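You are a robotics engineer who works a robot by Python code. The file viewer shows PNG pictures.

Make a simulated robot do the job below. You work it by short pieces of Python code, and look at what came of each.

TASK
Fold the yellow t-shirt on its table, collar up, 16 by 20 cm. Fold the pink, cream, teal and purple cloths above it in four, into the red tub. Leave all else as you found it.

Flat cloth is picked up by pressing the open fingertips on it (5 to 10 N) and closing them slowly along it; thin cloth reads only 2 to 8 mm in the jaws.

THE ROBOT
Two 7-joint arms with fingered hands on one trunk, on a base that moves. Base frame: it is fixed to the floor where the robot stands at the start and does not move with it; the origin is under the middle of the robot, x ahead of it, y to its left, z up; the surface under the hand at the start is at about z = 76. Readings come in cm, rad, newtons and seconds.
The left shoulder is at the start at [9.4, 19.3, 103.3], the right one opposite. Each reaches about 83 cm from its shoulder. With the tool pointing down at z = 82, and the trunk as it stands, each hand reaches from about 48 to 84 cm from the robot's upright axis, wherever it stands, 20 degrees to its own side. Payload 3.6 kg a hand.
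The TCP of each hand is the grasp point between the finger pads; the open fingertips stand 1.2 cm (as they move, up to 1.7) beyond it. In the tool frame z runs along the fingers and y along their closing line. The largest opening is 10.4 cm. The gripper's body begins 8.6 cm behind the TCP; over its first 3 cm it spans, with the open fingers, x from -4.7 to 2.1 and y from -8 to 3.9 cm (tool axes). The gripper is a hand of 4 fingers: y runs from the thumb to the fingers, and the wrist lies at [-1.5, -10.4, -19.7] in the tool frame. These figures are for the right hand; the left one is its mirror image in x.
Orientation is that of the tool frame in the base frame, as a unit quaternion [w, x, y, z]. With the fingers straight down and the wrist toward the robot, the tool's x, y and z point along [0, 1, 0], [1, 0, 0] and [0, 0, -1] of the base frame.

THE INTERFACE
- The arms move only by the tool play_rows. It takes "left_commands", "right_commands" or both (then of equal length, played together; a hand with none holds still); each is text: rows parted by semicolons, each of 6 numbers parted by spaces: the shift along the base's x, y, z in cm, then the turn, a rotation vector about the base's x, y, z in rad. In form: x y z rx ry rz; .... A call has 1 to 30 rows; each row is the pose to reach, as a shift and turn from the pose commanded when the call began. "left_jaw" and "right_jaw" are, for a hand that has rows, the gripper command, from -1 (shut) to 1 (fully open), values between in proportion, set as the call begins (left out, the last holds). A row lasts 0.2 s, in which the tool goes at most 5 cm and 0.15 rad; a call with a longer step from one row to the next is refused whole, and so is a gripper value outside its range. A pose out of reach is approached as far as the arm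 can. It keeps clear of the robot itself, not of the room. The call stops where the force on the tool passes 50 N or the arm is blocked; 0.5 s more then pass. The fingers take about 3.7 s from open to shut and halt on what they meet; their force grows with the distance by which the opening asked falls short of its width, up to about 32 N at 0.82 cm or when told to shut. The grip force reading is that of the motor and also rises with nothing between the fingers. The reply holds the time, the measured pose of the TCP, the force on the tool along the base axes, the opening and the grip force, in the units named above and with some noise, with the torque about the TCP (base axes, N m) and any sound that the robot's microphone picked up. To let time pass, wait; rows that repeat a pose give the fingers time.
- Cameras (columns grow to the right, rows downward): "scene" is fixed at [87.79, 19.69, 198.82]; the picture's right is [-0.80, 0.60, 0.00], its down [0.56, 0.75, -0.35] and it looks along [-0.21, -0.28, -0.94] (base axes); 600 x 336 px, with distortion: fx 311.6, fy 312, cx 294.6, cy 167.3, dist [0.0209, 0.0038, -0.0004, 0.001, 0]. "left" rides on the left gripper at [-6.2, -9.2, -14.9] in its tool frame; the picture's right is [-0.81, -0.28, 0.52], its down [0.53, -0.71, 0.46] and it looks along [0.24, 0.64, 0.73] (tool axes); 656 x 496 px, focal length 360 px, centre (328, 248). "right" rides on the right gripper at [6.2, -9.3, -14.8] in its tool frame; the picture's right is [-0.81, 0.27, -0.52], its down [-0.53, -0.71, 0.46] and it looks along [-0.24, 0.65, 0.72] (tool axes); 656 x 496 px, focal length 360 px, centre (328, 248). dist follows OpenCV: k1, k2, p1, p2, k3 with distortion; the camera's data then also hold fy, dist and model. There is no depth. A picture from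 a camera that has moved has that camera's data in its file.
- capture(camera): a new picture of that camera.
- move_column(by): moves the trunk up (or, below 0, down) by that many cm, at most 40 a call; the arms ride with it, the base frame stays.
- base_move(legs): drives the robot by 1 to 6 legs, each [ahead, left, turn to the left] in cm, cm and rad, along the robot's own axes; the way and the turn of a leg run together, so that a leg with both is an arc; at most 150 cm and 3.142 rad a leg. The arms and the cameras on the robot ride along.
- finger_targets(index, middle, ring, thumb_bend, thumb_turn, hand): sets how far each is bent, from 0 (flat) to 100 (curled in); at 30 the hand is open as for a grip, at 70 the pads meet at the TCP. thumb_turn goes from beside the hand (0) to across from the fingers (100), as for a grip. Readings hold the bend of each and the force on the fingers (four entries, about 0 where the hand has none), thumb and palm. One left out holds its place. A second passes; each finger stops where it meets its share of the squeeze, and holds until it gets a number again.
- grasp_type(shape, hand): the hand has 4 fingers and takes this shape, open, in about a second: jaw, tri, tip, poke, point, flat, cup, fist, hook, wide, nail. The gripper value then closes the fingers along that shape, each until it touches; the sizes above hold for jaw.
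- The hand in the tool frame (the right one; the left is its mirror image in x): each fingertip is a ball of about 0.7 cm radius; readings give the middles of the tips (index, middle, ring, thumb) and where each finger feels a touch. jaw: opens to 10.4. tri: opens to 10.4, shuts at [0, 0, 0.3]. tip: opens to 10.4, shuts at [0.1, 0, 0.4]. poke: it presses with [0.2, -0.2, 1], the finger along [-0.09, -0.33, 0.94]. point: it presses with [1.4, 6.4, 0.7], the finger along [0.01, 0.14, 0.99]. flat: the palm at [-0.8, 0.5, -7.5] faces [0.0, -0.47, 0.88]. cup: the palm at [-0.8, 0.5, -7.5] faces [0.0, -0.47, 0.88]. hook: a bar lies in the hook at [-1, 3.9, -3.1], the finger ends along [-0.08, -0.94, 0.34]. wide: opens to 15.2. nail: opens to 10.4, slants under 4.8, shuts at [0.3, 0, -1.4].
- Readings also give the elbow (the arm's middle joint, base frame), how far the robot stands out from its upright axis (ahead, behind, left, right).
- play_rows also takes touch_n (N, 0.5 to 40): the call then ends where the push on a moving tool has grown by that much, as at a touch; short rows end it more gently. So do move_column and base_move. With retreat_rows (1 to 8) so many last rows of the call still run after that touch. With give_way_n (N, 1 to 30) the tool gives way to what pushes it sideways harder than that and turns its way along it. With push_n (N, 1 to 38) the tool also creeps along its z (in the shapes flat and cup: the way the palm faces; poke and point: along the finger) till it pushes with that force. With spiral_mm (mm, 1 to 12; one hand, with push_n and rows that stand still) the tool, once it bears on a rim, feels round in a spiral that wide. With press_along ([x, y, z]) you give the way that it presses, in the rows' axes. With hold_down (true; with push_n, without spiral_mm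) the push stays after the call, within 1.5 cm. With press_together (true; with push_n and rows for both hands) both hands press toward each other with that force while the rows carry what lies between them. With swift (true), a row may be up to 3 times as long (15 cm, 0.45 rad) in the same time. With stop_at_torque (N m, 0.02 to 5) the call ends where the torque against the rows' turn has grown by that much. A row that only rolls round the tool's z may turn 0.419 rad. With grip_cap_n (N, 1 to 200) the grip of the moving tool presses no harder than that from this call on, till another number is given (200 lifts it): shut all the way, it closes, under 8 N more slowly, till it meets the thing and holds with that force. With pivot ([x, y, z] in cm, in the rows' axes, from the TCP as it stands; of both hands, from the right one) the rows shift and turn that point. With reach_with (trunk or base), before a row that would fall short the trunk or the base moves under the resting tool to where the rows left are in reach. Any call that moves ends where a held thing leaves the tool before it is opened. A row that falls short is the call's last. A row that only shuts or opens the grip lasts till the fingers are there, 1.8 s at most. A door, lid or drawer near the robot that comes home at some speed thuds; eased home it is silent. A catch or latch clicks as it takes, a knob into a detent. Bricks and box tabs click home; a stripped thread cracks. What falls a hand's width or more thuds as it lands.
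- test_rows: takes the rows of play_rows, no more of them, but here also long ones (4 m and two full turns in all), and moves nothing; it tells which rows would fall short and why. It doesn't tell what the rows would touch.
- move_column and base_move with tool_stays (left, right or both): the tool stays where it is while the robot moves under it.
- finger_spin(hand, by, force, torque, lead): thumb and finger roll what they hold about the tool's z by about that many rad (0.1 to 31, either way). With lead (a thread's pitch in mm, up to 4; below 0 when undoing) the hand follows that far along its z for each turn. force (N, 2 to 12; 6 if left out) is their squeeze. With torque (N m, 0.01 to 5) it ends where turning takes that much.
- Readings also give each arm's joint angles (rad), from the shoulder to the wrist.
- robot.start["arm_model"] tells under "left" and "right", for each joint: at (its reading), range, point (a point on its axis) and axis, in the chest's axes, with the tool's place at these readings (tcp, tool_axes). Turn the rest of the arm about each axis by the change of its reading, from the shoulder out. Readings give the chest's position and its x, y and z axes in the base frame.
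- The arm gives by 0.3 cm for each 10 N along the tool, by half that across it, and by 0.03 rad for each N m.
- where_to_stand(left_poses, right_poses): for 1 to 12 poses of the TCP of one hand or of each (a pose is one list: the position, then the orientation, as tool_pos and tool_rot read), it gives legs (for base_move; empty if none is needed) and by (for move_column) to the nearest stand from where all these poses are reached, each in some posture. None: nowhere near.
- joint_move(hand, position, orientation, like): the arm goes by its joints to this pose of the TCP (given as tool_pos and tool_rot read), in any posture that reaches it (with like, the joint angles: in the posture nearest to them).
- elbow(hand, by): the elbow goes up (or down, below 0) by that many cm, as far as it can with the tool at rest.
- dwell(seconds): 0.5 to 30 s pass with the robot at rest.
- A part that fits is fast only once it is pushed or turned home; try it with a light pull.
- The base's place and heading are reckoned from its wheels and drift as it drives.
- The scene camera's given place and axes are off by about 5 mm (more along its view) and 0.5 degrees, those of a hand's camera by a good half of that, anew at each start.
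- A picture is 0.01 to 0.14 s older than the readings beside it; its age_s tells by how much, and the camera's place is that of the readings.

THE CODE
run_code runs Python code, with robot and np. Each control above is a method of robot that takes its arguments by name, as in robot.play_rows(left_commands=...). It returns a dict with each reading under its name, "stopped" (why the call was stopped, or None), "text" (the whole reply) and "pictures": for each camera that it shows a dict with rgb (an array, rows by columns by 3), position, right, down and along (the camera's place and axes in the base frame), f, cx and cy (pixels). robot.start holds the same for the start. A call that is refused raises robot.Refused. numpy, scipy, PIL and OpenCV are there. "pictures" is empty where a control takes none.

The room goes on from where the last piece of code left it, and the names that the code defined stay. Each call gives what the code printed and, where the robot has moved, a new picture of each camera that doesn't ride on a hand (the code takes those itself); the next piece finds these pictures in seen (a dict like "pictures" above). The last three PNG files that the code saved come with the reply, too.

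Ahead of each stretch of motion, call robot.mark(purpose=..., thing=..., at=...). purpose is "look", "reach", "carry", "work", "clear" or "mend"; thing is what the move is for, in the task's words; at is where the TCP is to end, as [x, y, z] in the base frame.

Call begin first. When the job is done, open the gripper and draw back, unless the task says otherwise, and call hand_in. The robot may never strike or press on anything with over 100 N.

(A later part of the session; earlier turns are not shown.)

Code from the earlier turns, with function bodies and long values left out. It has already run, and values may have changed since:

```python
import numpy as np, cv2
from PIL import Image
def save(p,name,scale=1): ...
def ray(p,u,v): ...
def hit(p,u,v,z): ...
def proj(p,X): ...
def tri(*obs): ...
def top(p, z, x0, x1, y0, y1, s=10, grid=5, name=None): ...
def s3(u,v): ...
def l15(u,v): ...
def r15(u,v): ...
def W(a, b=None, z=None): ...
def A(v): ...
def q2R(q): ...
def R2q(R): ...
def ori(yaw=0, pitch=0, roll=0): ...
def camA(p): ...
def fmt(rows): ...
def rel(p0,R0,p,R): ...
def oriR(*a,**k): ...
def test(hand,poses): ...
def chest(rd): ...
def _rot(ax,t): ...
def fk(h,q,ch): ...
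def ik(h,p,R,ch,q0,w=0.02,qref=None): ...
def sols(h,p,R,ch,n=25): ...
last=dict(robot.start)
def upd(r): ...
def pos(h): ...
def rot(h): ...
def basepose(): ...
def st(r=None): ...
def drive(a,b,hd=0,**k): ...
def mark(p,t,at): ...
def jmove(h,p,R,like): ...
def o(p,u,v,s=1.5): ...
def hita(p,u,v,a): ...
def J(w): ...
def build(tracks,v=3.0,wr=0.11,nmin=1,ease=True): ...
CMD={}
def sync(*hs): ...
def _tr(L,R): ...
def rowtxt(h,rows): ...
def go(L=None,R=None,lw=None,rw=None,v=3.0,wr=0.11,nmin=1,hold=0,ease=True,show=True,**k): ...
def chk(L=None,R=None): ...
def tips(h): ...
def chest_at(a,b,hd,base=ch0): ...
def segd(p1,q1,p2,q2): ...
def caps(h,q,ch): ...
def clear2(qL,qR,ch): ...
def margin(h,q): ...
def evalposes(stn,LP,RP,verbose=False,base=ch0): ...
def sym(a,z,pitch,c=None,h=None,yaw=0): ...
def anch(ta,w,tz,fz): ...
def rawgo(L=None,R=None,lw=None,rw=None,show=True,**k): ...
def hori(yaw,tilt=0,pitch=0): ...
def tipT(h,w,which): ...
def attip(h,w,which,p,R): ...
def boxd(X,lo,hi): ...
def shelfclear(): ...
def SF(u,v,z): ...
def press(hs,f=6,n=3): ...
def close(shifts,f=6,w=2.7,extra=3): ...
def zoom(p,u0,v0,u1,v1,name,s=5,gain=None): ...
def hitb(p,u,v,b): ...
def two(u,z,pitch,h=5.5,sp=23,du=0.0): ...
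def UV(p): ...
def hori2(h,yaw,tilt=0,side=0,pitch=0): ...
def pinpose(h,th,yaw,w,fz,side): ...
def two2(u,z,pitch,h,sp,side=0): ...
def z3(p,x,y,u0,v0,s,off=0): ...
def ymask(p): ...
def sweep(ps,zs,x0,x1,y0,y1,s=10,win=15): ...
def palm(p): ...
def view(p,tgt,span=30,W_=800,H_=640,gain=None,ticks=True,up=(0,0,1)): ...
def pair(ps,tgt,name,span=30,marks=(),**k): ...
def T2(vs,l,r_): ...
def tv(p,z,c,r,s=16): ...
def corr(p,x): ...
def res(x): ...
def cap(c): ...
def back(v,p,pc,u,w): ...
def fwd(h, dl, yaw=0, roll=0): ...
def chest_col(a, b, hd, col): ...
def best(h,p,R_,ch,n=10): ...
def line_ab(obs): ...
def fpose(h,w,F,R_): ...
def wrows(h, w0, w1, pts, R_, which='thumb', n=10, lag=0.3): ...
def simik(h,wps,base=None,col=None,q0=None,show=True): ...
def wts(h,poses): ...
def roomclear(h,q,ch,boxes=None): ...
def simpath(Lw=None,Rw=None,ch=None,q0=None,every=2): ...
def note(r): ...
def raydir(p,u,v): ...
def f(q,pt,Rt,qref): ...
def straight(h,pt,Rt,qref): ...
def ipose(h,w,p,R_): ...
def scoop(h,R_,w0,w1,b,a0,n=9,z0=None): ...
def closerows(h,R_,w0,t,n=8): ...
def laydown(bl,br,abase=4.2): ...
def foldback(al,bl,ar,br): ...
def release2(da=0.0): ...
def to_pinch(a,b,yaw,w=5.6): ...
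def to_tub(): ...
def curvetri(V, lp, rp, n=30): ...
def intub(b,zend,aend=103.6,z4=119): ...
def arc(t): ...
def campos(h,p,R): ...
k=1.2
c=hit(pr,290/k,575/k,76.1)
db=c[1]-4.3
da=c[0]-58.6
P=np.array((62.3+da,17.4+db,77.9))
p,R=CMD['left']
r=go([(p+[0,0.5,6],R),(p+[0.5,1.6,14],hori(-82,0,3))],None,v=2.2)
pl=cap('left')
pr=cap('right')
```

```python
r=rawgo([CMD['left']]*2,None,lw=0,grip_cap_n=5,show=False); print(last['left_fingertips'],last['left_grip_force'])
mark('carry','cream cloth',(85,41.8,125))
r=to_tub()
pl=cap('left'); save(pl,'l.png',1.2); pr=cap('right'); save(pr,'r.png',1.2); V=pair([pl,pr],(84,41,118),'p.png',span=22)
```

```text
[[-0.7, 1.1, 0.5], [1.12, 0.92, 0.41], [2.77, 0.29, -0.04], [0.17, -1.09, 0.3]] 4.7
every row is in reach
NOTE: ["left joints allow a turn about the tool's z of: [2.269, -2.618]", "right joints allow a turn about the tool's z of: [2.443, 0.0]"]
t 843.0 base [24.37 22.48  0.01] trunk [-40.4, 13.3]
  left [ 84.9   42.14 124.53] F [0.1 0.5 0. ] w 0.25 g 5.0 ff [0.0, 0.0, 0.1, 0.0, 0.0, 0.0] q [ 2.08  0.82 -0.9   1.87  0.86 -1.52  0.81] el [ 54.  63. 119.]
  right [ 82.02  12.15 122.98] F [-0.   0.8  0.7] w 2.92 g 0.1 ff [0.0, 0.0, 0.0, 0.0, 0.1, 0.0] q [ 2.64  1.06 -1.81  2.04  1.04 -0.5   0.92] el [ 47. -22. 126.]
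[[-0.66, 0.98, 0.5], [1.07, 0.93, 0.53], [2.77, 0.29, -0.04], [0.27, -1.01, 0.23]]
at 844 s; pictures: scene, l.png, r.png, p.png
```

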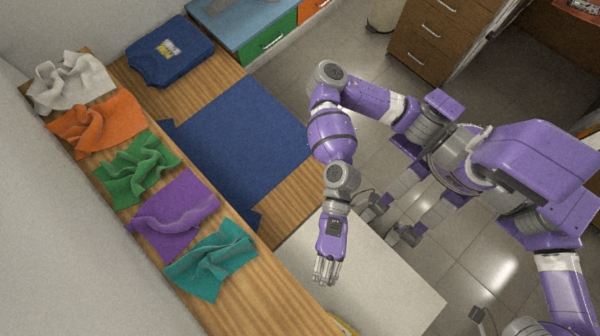

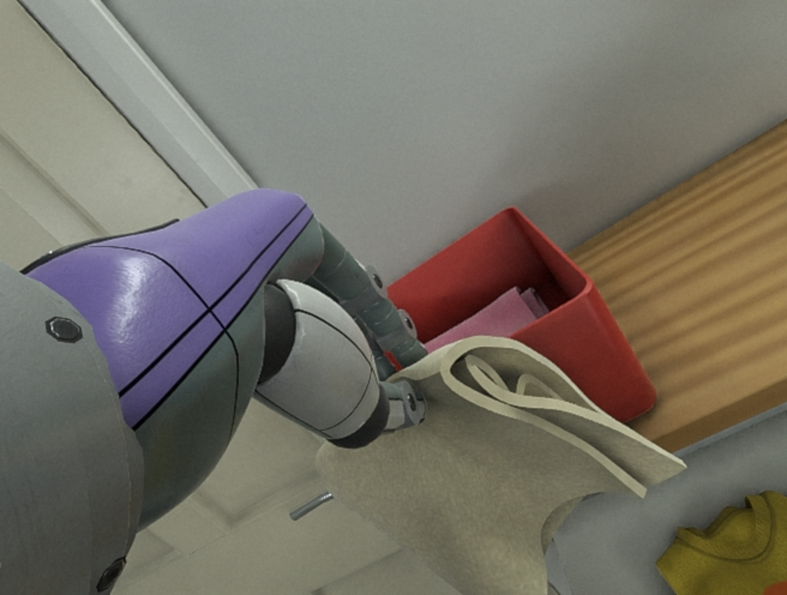

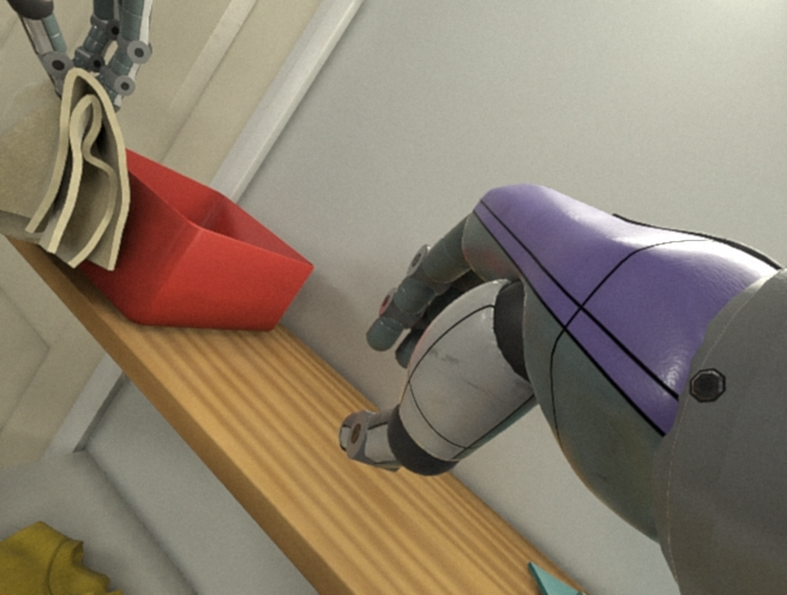

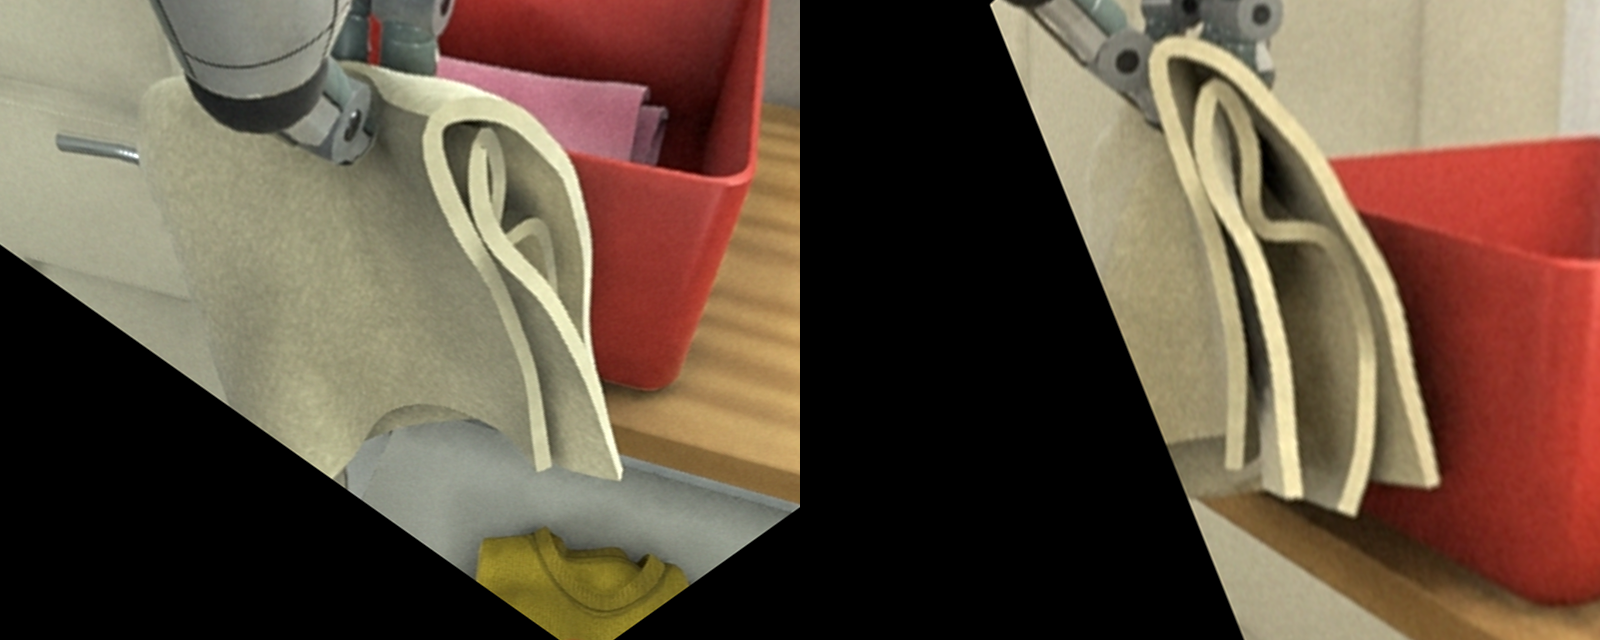

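```python
k=1.2
print('rim near right',tri((pl,589/k,283/k),(pr,200/k,229/k)),'far right',tri((pl,514/k,208/k),(pr,315/k,268/k)))
print('C1',T2(V,(543,467),(1235,465)),'C2',T2(V,(619,478),(1292,496)))
print('ridge',T2(V,(440,110),(1160,48)),T2(V,(485,135),(1212,85)))
e=curvetri(V,[(570,170),(587,250),(587,330)],[(1215,50),(1290,130),(1350,220),(1395,310),(1432,485)])
e=curvetri(V,[(530,222),(550,260)],[(1265,228),(1320,235),(1355,280),(1368,380),(1348,512)])
for b in (38,40,42): print(b,hitb(V[1],1432-800,485,b).round(1),hitb(V[1],1348-800,512,b).round(1),proj(V[0],hitb(V[1],1432-800,485,b)).round(0),proj(V[0],hitb(V[1],1348-800,512,b)).round(0))
```

```text
rim near right (array([ 90.5,  32.8, 120.4]), [0.03, 0.03]) far right (array([107.8,  32.4, 120.2]), [0.11, 0.11])
C1 (array([ 82.2,  36.3, 115.6]), [0.0, 0.0]) C2 (array([ 82.6,  34.4, 115.4]), [0.04, 0.04])
ridge (array([ 82.1,  39.6, 125.6]), [0.14, 0.14]) (array([ 83.2,  38.9, 124.7]), [0.08, 0.08])
(570, 170) [1293.  134.] (array([ 84.4,  37.2, 123.5]), [0.0, 0.0])
(587, 250) [1390.  295.] (array([ 87.1,  36.6, 119.3]), [0.0, 0.0])
(587, 330) [1428.  442.] (array([ 88.1,  36.1, 115.2]), [0.0, 0.0])
(530, 222) [1322.  236.] (array([ 86. ,  38.1, 120.7]), [0.0, 0.0])
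(550, 260) [1279.  228.] (array([ 84. ,  37.3, 121.2]), [0.0, 0.0])
38 [ 90.  38. 113.] [ 87.   38.  112.8] [532. 326.] [513. 390.]
40 [ 91.7  40.  111.9] [ 88.5  40.  111.7] [488. 302.] [466. 364.]
42 [ 93.4  42.  110.9] [ 90.   42.  110.7] [450. 282.] [425. 342.]
at 844 s; pictures: none, as the robot has not moved
```

```python
mark('carry','cream cloth',(103.5,42.3,116.6))
r=intub(42.3,116.6,aend=103.4,z4=120.2); print(last['left_fingertips'])
pl=cap('left'); save(pl,'l.png',1.2)
```

```text
every row is in reach
t 847.2 base [24.41 22.49  0.01] trunk [-40.4, 13.3]
  left [101.61  42.32 120.24] F [-0.3  0.2  0.4] w 0.24 g 4.7 ff [0.0, 0.0, 0.0, 0.0, 0.0, 0.0] q [ 2.23  0.29 -0.96  0.65  0.88 -1.22  0.26] el [ 61.  49. 124.]
  right [ 81.97  12.18 123.04] F [-0.3  0.7  0.7] w 2.92 g 0.0 ff [0.1, 0.0, 0.1, 0.1, 0.1, 0.0] q [ 2.64  1.06 -1.81  2.04  1.04 -0.5   0.92] el [ 47. -22. 126.]
NOTE: ["left joints allow a turn about the tool's z of: [0.349, -0.524]"]
[[-0.66, 0.98, 0.5], [1.07, 0.93, 0.53], [2.77, 0.29, -0.04], [0.27, -1.01, 0.23]]
at 847 s; pictures: scene, l.png
```

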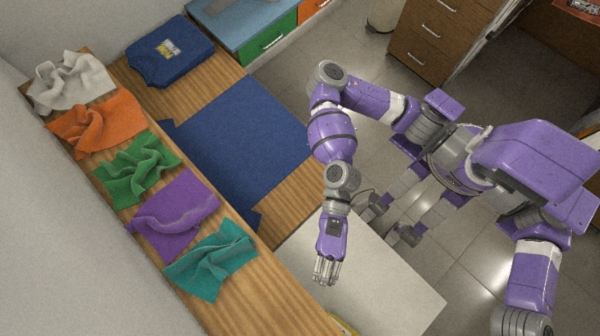

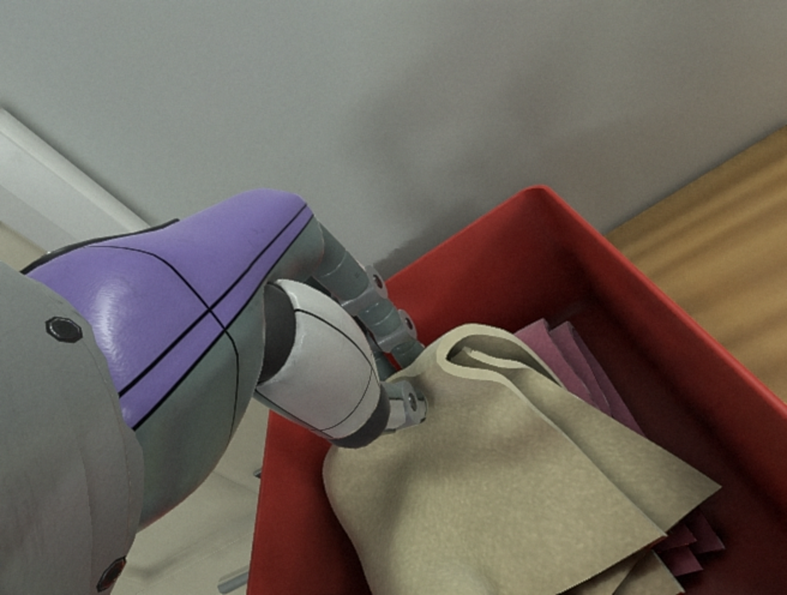

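```python
r=go([((103.5,42.3,116.9),hori(0,0,14))],None,v=1.0,touch_n=4,show=False); st(r)
p2=cap('left'); save(p2,'l.png',1.2); V=pair([pl,p2],(96,38,116),'p.png',span=16)
```

```text
t 849.3 base [24.41 22.49  0.01] trunk [-40.4, 13.3]
  left [103.49  42.31 116.94] F [-0.2  0.3  0.2] w 0.24 g 5.4 ff [0.1, 0.0, 0.0, 0.1, 0.0, 0.0] q [ 2.2   0.23 -0.96  0.52  0.87 -1.12  0.21] el [ 62.  47. 123.]
  right [ 81.95  12.15 123.04] F [-0.2  0.8  0.7] w 2.92 g 0.0 ff [0.1, 0.0, 0.0, 0.0, 0.1, 0.1] q [ 2.64  1.06 -1.81  2.04  1.04 -0.5   0.92] el [ 47. -22. 126.]
at 849 s; pictures: scene, l.png, p.png
```

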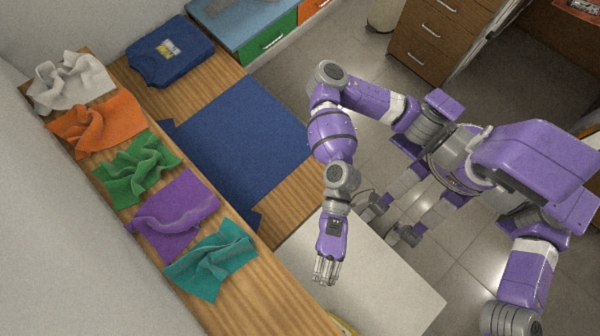

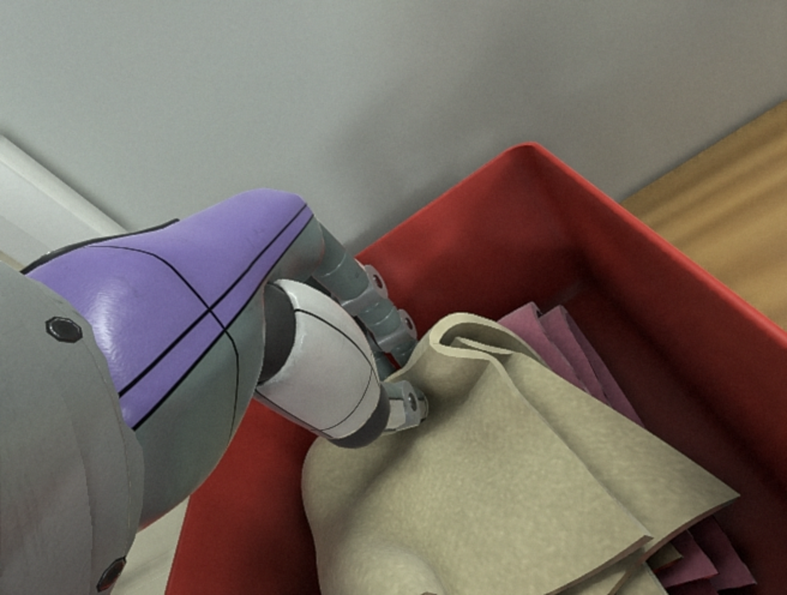

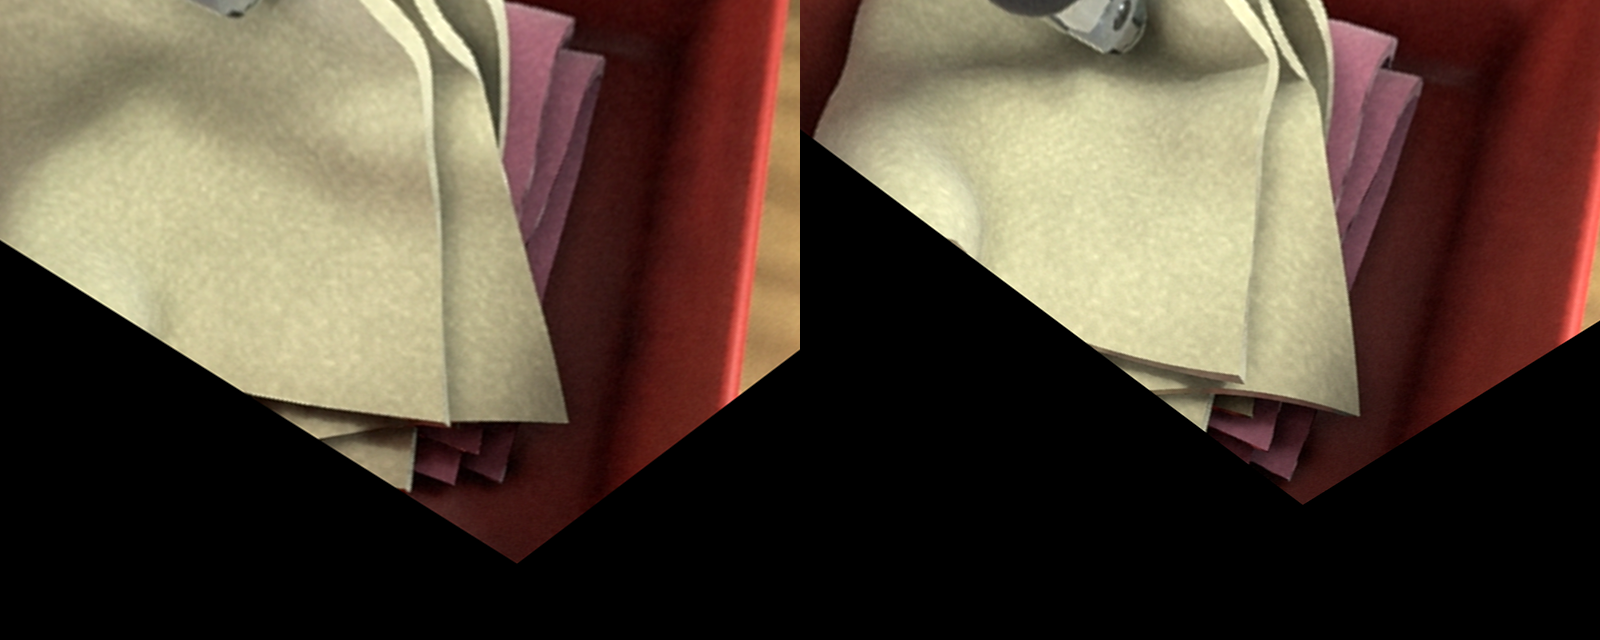

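```python
r=go([((103.6,42.3,116.2),hori(0,0,14))],None,v=0.6,ease=False,show=False); st(r)
mark('clear','cream cloth',(95.5,43,128))
p,R=CMD['left']
r=go([p+[0,0,0.4],p+[-0.2,0,1.0]],None,lw=3.0,v=0.2,nmin=6,ease=False,show=False)
r=go([(p+[-1,0,5],R),((100,41,124),hori(8,0,11))],None,v=2.0,show=False)
p2=cap('left')
r=go([((95.5,43,128),hori(0,0,7))],None,v=2.5)
p3=cap('left'); save(p3,'l.png',1.5); V=pair([p2,p3],(98,41,115),'p.png',span=22)
```

```text
t 850.1 base [24.41 22.49  0.01] trunk [-40.4, 13.3]
  left [103.49  42.32 116.36] F [0.3 0.6 1.7] w 0.25 g 5.2 ff [0.0, 0.1, 0.0, 0.0, 0.0, 0.0] q [ 2.18  0.25 -0.96  0.55  0.86 -1.12  0.23] el [ 62.  47. 122.]
  right [ 81.95  12.15 123.04] F [-0.2  0.5  0.7] w 2.92 g 0.2 ff [0.0, 0.0, 0.1, 0.1, 0.0, 0.0] q [ 2.64  1.06 -1.81  2.04  1.04 -0.5   0.92] el [ 47. -22. 126.]
t 855.4 base [24.41 22.49  0.01] trunk [-40.4, 13.3]
  left [ 95.41  43.   128.03] F [0.1 0.7 0.4] w 3.02 g 0.0 ff [0.0, 0.0, 0.0, 0.0, 0.1, 0.0] q [ 2.41  0.28 -0.97  0.6   0.96 -1.49  0.22] el [ 60.  48. 129.]
  right [ 81.97  12.13 123.02] F [-0.1  0.6  0.7] w 2.92 g 0.1 ff [0.0, 0.0, 0.0, 0.1, 0.1, 0.0] q [ 2.64  1.06 -1.81  2.04  1.04 -0.5   0.92] el [ 47. -22. 126.]
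at 855 s; pictures: scene, l.png, p.png
```

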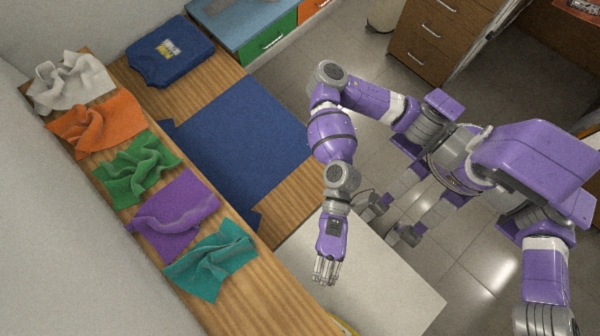

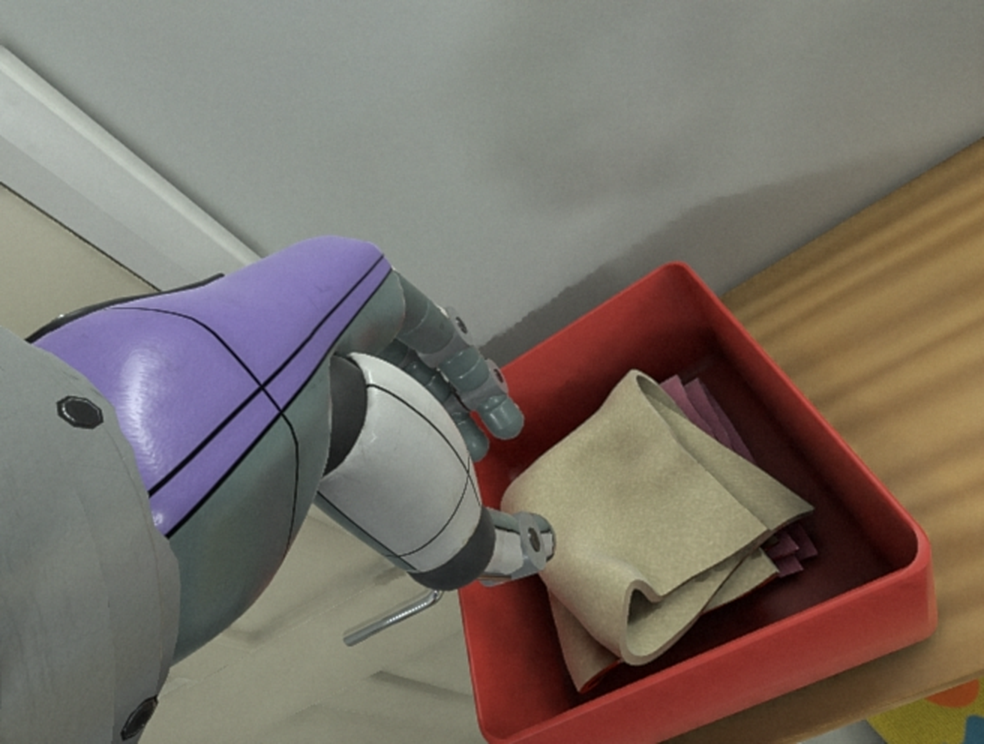

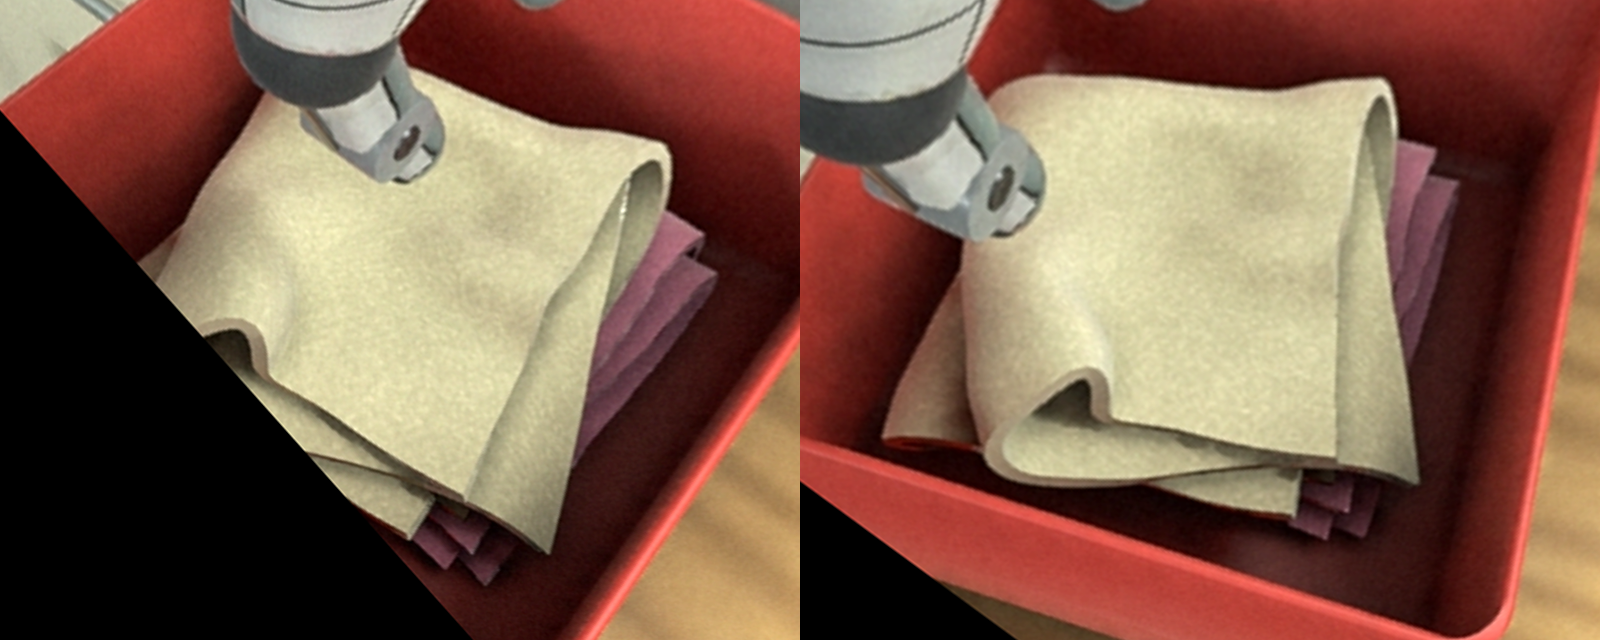

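```python
print('C1',T2(V,(466,500),(1336,463)),'C2',T2(V,(548,552),(1418,485)),'C3',T2(V,(412,538),(1296,516)),'C4',T2(V,(467,517),(1334,480)))
print('bulge top',T2(V,(240,320),(1092,370)),'foot',T2(V,(268,375),(1110,418)),'ridge',T2(V,(660,145),(1383,80)))
for nm,uv,z in (('top fold',(985-800,455),117),('bottom fold',(884-800,440),114.5),('farleft',(1010-800,85),117)):
    print(nm,hit(V[1],*uv,z).round(1))
V2=pair([p2,p3],(95,37,114.5),'p.png',span=9)
```

```text
C1 (array([ 94.9,  36.5, 115.4]), [0.04, 0.04]) C2 (array([ 95.5,  34.2, 113.9]), [0.05, 0.05]) C3 (array([ 93.6,  37.1, 114.5]), [0.02, 0.02]) C4 (array([ 95. ,  36.4, 114. ]), [0.03, 0.03])
bulge top (array([ 94. ,  42.3, 119.3]), [0.06, 0.06]) foot (array([ 94.2,  42.2, 116.1]), [0.07, 0.07]) ridge (array([105.1,  37.9, 118. ]), [0.01, 0.01])
top fold [ 92.   44.6 117. ]
bottom fold [ 92.4  48.  114.5]
farleft [102.7  48.1 117. ]
at 855 s; pictures: p.png
```

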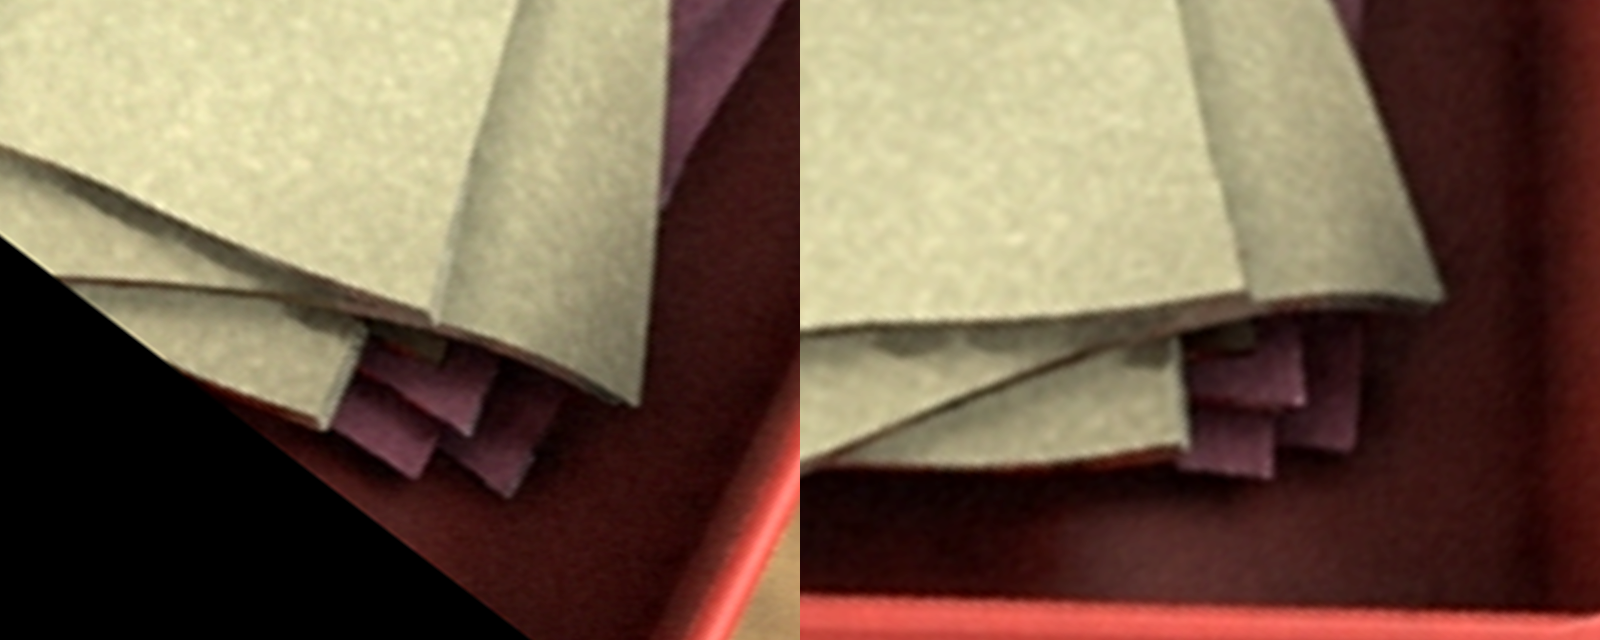

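```python
mark('work','cream cloth',(97.2,38.9,116))
R0=hori(3,0,3); R1=hori(-5,0,3)
r=go([((97.0,39,122),R0),((97.5,37.0,118),R0),((97.5,37.0,116.0),R0)],None,lw=1.4,v=2.2,hold=1); print(tips('left').round(1))
p4=cap('left'); save(p4,'l0.png',1.3)
```

```text
t 857.4 base [24.41 22.49  0.01] trunk [-40.4, 13.3]
  left [ 97.44  36.99 116.09] F [0.7 0.6 0.7] w 1.23 g 0.1 ff [0.0, 0.0, 0.0, 0.0, 0.0, 0.0] q [ 2.17  0.26 -1.    0.81  0.87 -1.45  0.47] el [ 62.  47. 122.]
  right [ 81.98  12.14 123.03] F [-0.1  0.7  0.5] w 2.92 g 0.0 ff [0.1, 0.0, 0.0, 0.0, 0.0, 0.1] q [ 2.64  1.06 -1.81  2.04  1.04 -0.5   0.92] el [ 47. -22. 126.]
[[ 99.   36.5 115.7]
 [ 98.8  38.2 115.8]
 [ 98.7  39.8 116.1]
 [ 96.   37.  115.7]]
at 858 s; pictures: scene, l0.png
```

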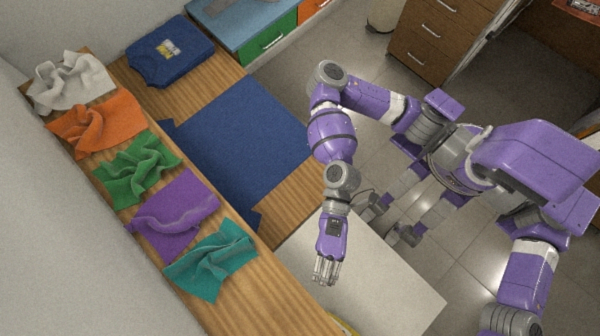

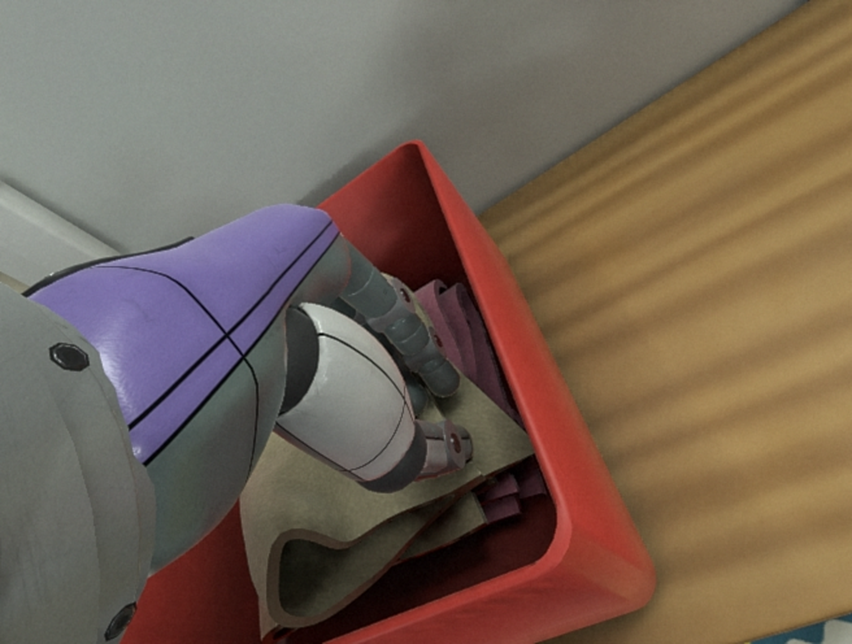

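```python
p0=np.array((97.5,37.0,115.6)); p1=np.array((97.2,39.0,115.65))
r=rawgo([(p0,R0)]*2+[(p0+(p1-p0)*t,hori(3-8*t,0,3)) for t in np.r_[np.linspace(0.15,1,6),1]],None); print(tips('left').round(1))
p5=cap('left'); save(p5,'l0.png',1.3)
```

```text
t 859.4 base [24.41 22.49  0.01] trunk [-40.4, 13.3]
  left [ 97.13  38.93 115.71] F [-0.1 -0.6  1.8] w 1.41 g 0.3 ff [0.0, 0.1, 0.0, 0.0, 0.1, 0.0] q [ 2.16  0.33 -1.    0.83  0.98 -1.41  0.3 ] el [ 61.  50. 122.]
  right [ 81.95  12.12 123.03] F [-0.4  0.8  0.7] w 2.92 g 0.0 ff [0.0, 0.0, 0.0, 0.0, 0.0, 0.0] q [ 2.64  1.06 -1.81  2.04  1.04 -0.5   0.92] el [ 47. -22. 126.]
[[ 98.6  38.2 115.3]
 [ 98.7  39.9 115.4]
 [ 98.8  41.5 115.8]
 [ 95.7  39.1 115.4]]
at 860 s; pictures: scene, l0.png
```

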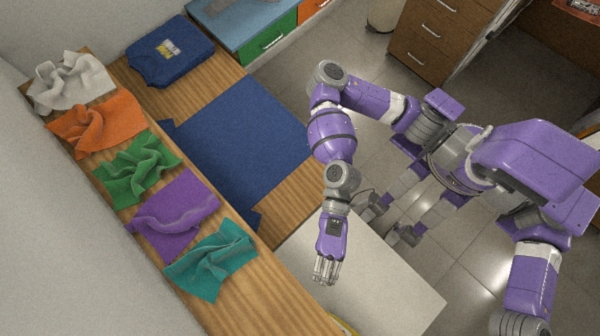

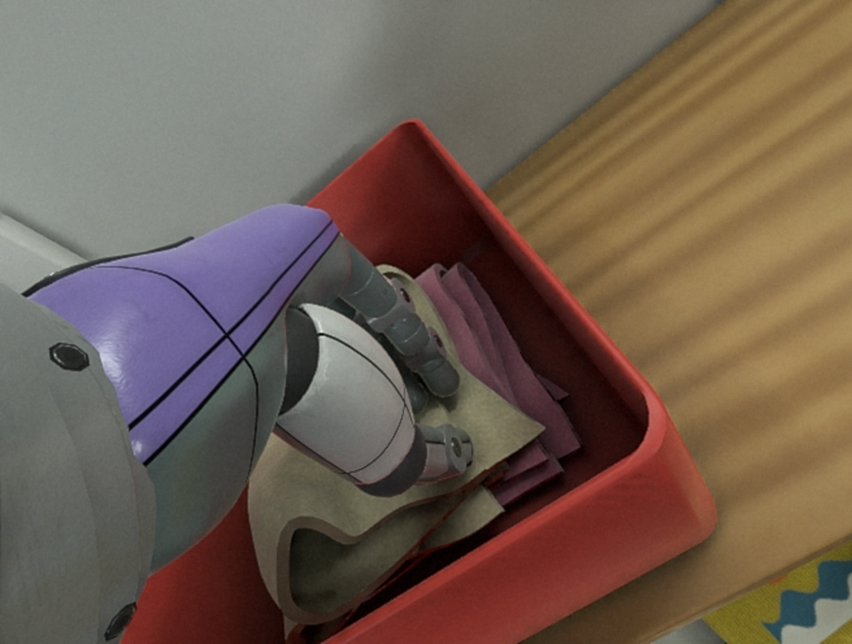

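```python
pl=cap('left'); save(pl,'l.png',1.5)
st(last) if False else None
print(pos('left'),tips('left'))
```

```text
[ 97.12917829  38.93242895 115.71      ] [[ 98.56152186  38.20349856 115.3352302 ]
 [ 98.68259282  39.9189867  115.41673028]
 [ 98.78688897  41.49341651 115.75730787]
 [ 95.69318762  39.08481226 115.37190224]]
at 862 s; pictures: l.png
```

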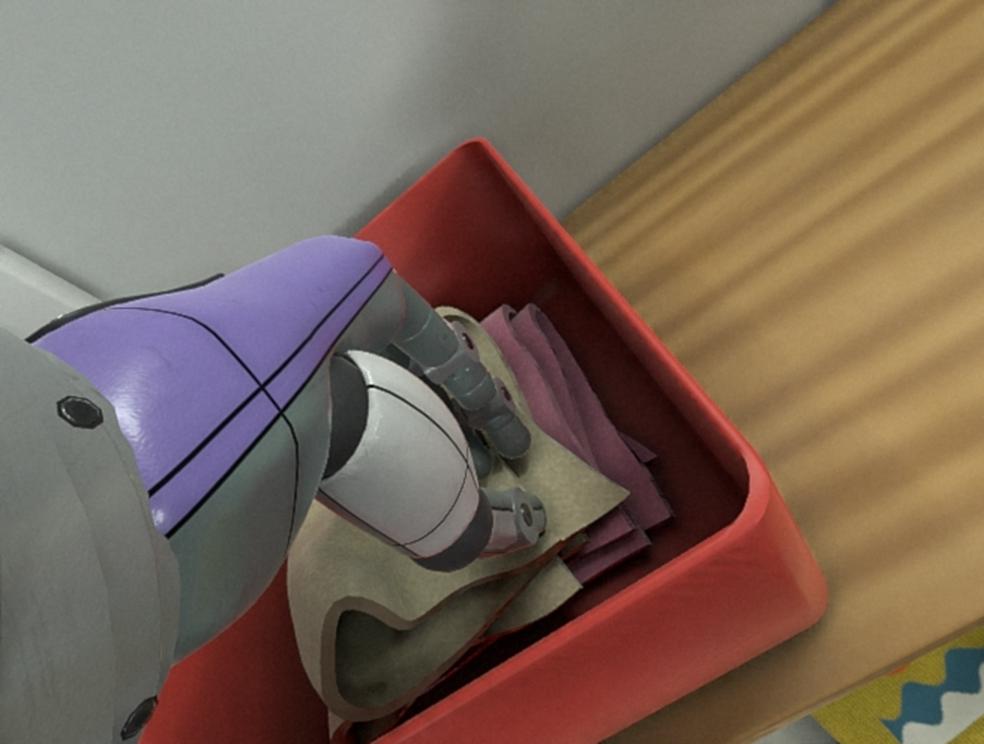

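```python
mark('work','cream cloth',(96,45,117.2))
Rh=hori(0,0,3)
Lw=[((96.8,39.2,117.6),hori(-3,0,3)),((96.2,41,118.3),Rh),((96,43.5,118.2),Rh),((96,45,117.4),Rh)]
r=go(Lw,None,v=1.0,touch_n=5); note(r)
print(tips('left'))
pl=cap('left'); save(pl,'l.png',1.5)
```

```text
t 865.4 base [24.41 22.49  0.01] trunk [-40.4, 13.3]
  left [ 95.93  44.97 117.46] F [0.3 0.7 0.1] w 1.54 g 0.0 ff [0.1, 0.0, 0.1, 0.0, 0.0, 0.1] q [ 2.17  0.44 -0.97  0.88  0.97 -1.47  0.31] el [ 60.  53. 122.]
  right [ 81.97  12.14 123.03] F [-0.3  0.5  0.8] w 2.92 g 0.0 ff [0.0, 0.0, 0.0, 0.0, 0.1, 0.0] q [ 2.64  1.06 -1.81  2.04  1.04 -0.5   0.92] el [ 47. -22. 126.]
NOTE: ["left joints allow a turn about the tool's z of: [0.524, -0.873]"]
[[ 97.42412653  44.36774407 117.08702854]
 [ 97.39244118  46.0877029  117.15729706]
 [ 97.35694937  47.66737288 117.48757434]
 [ 94.48889706  44.99102118 117.12381964]]
at 865 s; pictures: scene, l.png
```

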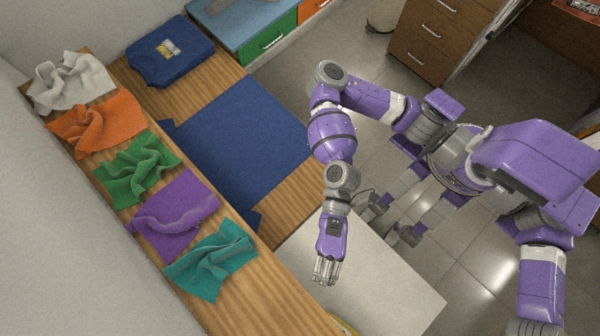

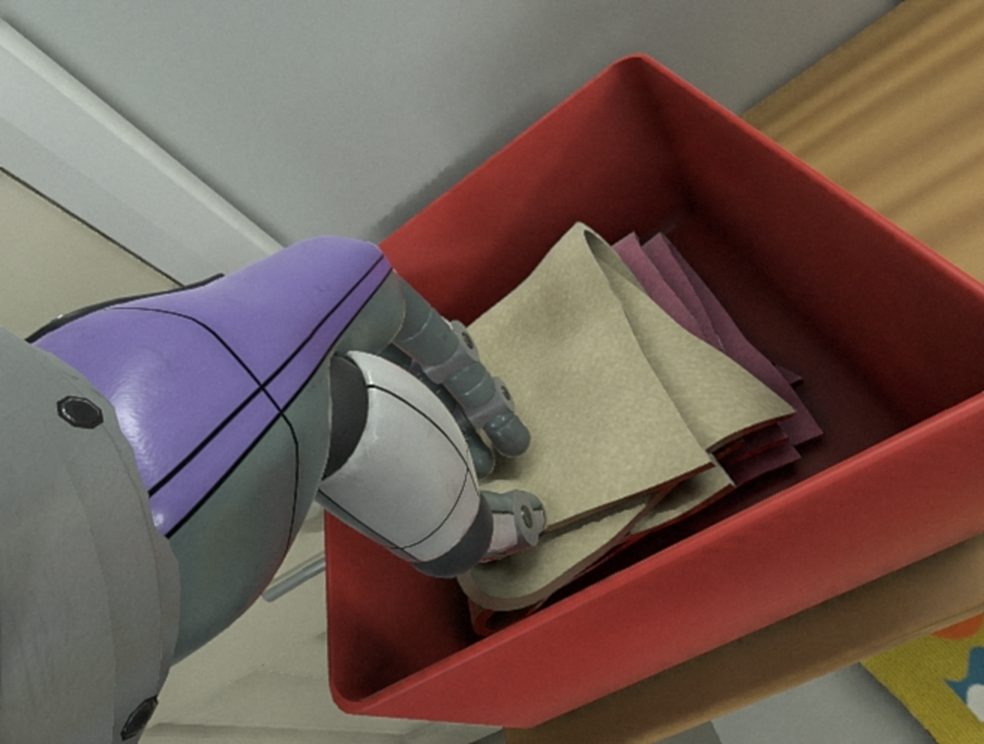

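```python
pA=pl
for nm,(u,v),z in [('top',(712,465),116.0),('L3',(792,412),115.2),('x',(735,483),114.3),('ridge',(580,222),117.5),('pink1',(820,436),112.5),('pink2',(800,458),112.2)]:
    print(nm,hit(pl,u/1.5,v/1.5,z).round(1))
v=view(pl,(96,40,115.5),22,1000,800); Image.fromarray(v['rgb']).save('v.png')
```

```text
top [ 93.3  38.9 116. ]
L3 [ 93.9  36.1 115.2]
x [ 93.2  38.7 114.3]
ridge [104.8  38.  117.5]
pink1 [ 94.   35.5 112.5]
pink2 [ 93.8  36.4 112.2]
at 865 s; pictures: v.png
```

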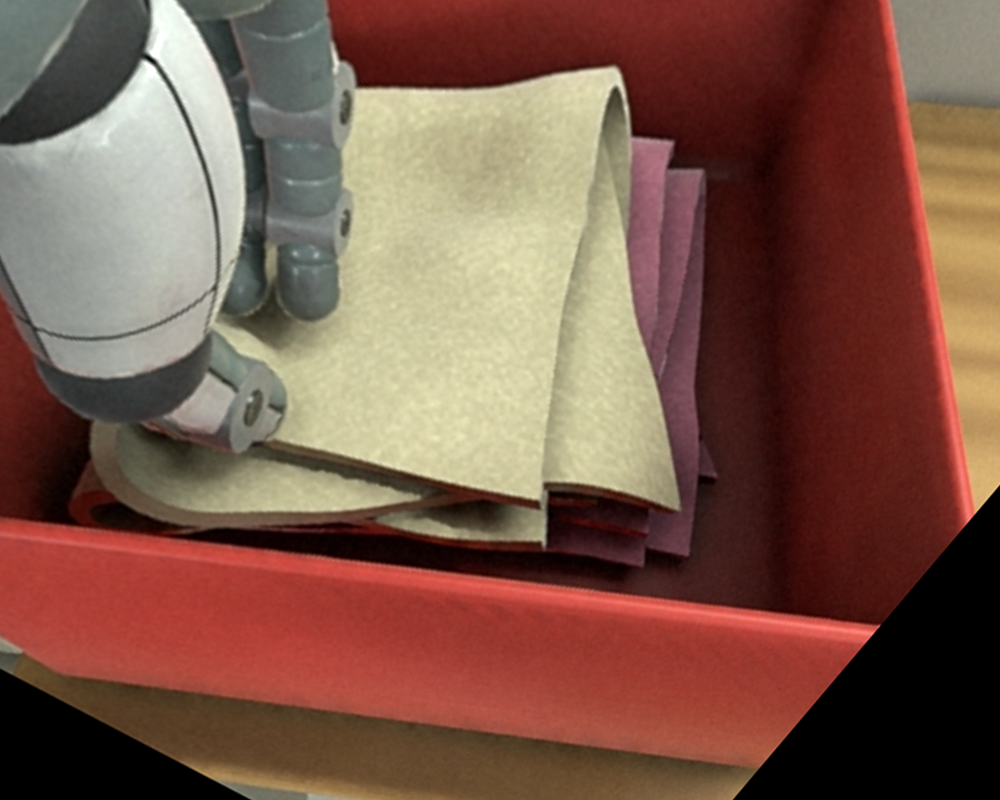

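```python
mark('clear','cream cloth',(93,42,128))
r=go([((95.7,44.6,121),hori(0,0,4)),((95,43.5,126),hori(0,0,7)),((93.5,42.5,128),hori(0,0,9))],None,v=2.5); note(r)
pB=cap('left')
V=pair([pA,pB],(97,40,115.5),'pair.png',24)
print(r['text'])
```

```text
t 867.2 base [24.41 22.49  0.01] trunk [-40.4, 13.3]
  left [ 93.35  42.46 128.1 ] F [0.4 0.8 0. ] w 1.54 g 0.0 ff [0.0, 0.1, 0.0, 0.0, 0.0, 0.0] q [ 2.36  0.4  -0.97  0.9   0.98 -1.56  0.35] el [ 59.  52. 127.]
  right [ 81.97  12.12 123.04] F [-0.2  0.7  0.9] w 2.92 g 0.1 ff [0.1, 0.0, 0.1, 0.0, 0.0, 0.0] q [ 2.64  1.06 -1.81  2.04  1.04 -0.5   0.92] el [ 47. -22. 126.]
NOTE: ["left joints allow a turn about the tool's z of: [0.524, -0.873]"]
t: 867.2
left_tool_pos: [87.6, 53.33, 128.1]
left_tool_rot: [0.05, 0.662, 0.746, 0.058]
left_wrist_force: [0.3, 0.8, 0.0]
left_torque: [-0.1, 0.03, -0.08]
left_width: 1.54
left_grip_force: 0.0
left_shape: jaw
left_bend: [64.0, 65.0, 65.0, 64.0, 100.0]
left_finger forces: [0.0, 0.1, 0.0, 0.0, 0.0, 0.0]
left_fingertips: [[-0.6, 1.47, 0.45], [1.12, 1.44, 0.38], [2.7, 1.42, 0.05], [0.02, -1.46, 0.26]]
left_joint angles: [2.358, 0.396, -0.967, 0.897, 0.976, -1.562, 0.354]
left_elbow: [52.7, 58.5, 127.3]
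right_tool_pos: [79.93, 21.85, 123.04]
right_tool_rot: [0.15, 0.397, 0.845, 0.325]
right_wrist_force: [-0.3, 0.7, 0.9]
right_torque: [-0.14, 0.05, -0.08]
right_width: 2.92
right_grip_force: 0.1
right_shape: jaw
right_bend: [58.0, 58.0, 59.0, 59.0, 100.0]
right_finger forces: [0.1, 0.0, 0.1, 0.0, 0.0, 0.0]
right_fingertips: [[0.54, 2.1, 0.43], [-1.09, 2.22, 0.41], [-2.72, 2.17, 0.03], [-0.02, -2.35, 0.26]]
right_joint angles: [2.642, 1.059, -1.808, 2.037, 1.044, -0.503, 0.92]
right_elbow: [49.2, -16.7, 126.2]
left joints allow a turn about the tool's z of: [0.524, -0.873]
trunk travel left (down, up): [-40.4, 13.3]
robot x, y, heading: [21.54, 25.25, 0.126]
stands out: [74.0, 26.0, 37.0, 52.0]
chest position: [26.83, 25.91, 117.96]
chest axes: [[0.8764, 0.1096, -0.469], [-0.124, 0.9923, 0.0001], [0.4654, 0.058, 0.8832]]
stops so far: 1
at 867 s; pictures: scene, pair.png
```

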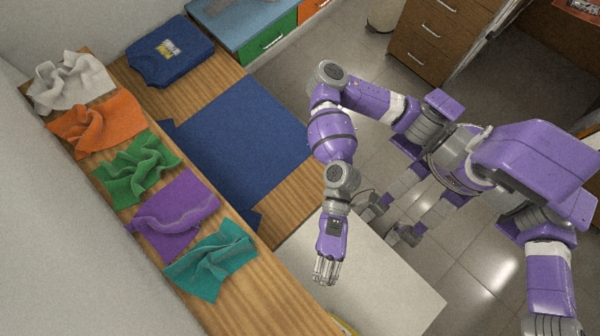

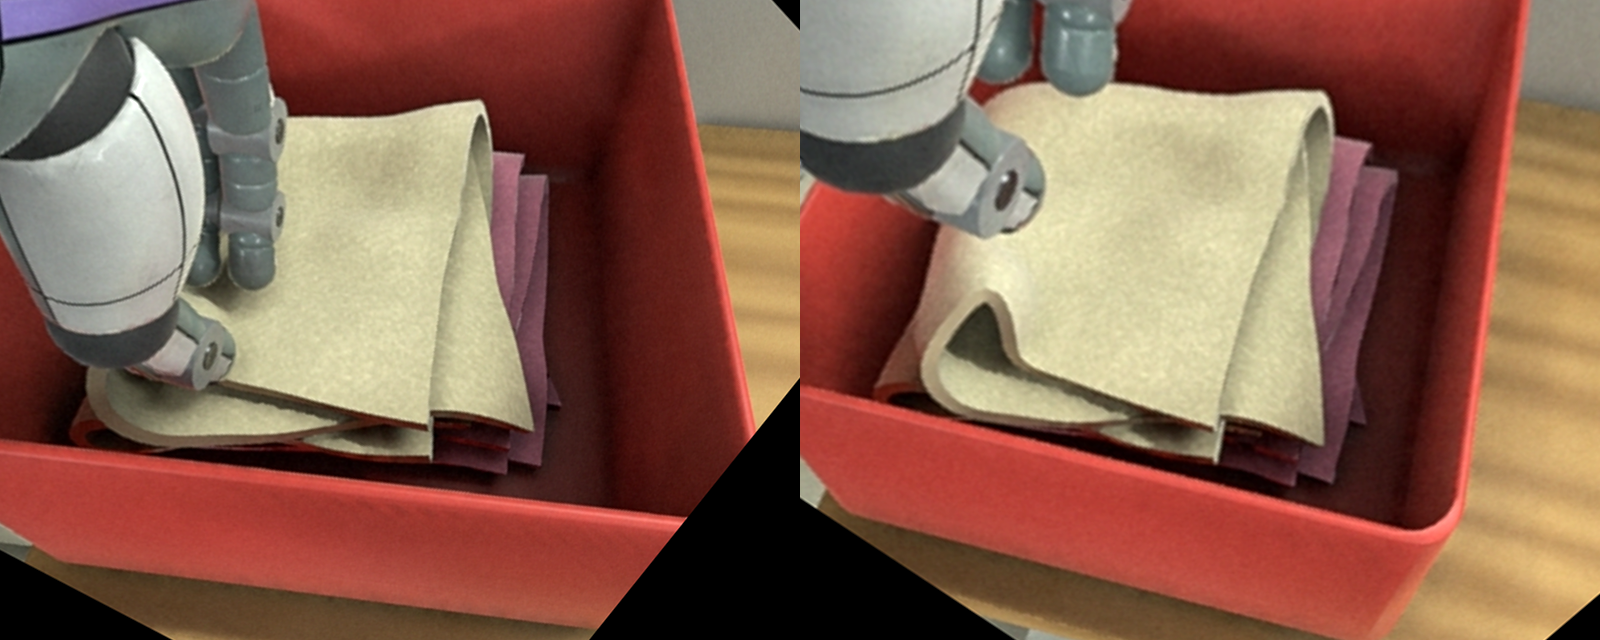

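```python
ps=cap('scene')
zoom(ps,320,90,560,290,'z.png',5)
top(ps,111.5,82,118,-45,10,s=22,grid=5,name='t.png')
top(ps,76,20,90,-70,20,s=10,grid=5,name='t2.png')
print(robot.start['text'] if 'text' in robot.start else robot.start.keys())
```

```text
t: 0.0
left_tool_pos: [42.05, 20.33, 128.07]
left_tool_rot: [0.0, 0.707, 0.707, 0.0]
left_wrist_force: [0.0, 0.0, 0.0]
left_torque: [0.0, 0.0, 0.0]
left_width: 10.37
left_grip_force: 0.1
left_shape: jaw
left_bend: [30.0, 30.0, 30.0, 30.0, 97.0]
left_finger forces: [0.0, 0.0, 0.0, 0.0, 0.0, 0.1]
left_fingertips: [[-0.6, 5.83, 0.28], [1.06, 5.9, 0.38], [2.83, 5.98, -0.02], [0.04, -5.8, 0.17]]
left_joint angles: [0.347, 2.445, 1.281, 1.389, 2.023, -1.791, 0.672]
left_elbow: [17.4, 37.1, 127.7]
right_tool_pos: [43.22, -21.92, 132.61]
right_tool_rot: [0.0, 0.707, 0.707, 0.0]
right_wrist_force: [0.0, 0.0, 0.0]
right_torque: [0.0, 0.0, 0.0]
right_width: 10.37
right_grip_force: 0.0
right_shape: jaw
right_bend: [30.0, 30.0, 30.0, 30.0, 97.0]
right_finger forces: [0.0, 0.1, 0.0, 0.1, 0.0, 0.0]
right_fingertips: [[0.66, 5.78, 0.31], [-1.13, 5.85, 0.43], [-2.9, 5.94, 0.04], [-0.02, -5.88, 0.26]]
right_joint angles: [0.297, 2.56, 1.349, 1.077, -1.187, 1.897, -2.637]
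right_elbow: [19.1, -34.0, 129.1]
trunk travel left (down, up): [-26.0, 27.6]
robot x, y, heading: [0.17, 0.01, -0.002]
stands out: [51.0, 29.0, 44.0, 41.0]
chest position: [7.77, -0.0, 104.44]
chest axes: [[0.8066, 0.0, -0.5911], [0.0, 1.0, 0.0], [0.5911, 0.0, 0.8066]]
at 867 s; pictures: z.png, t.png, t2.png
```

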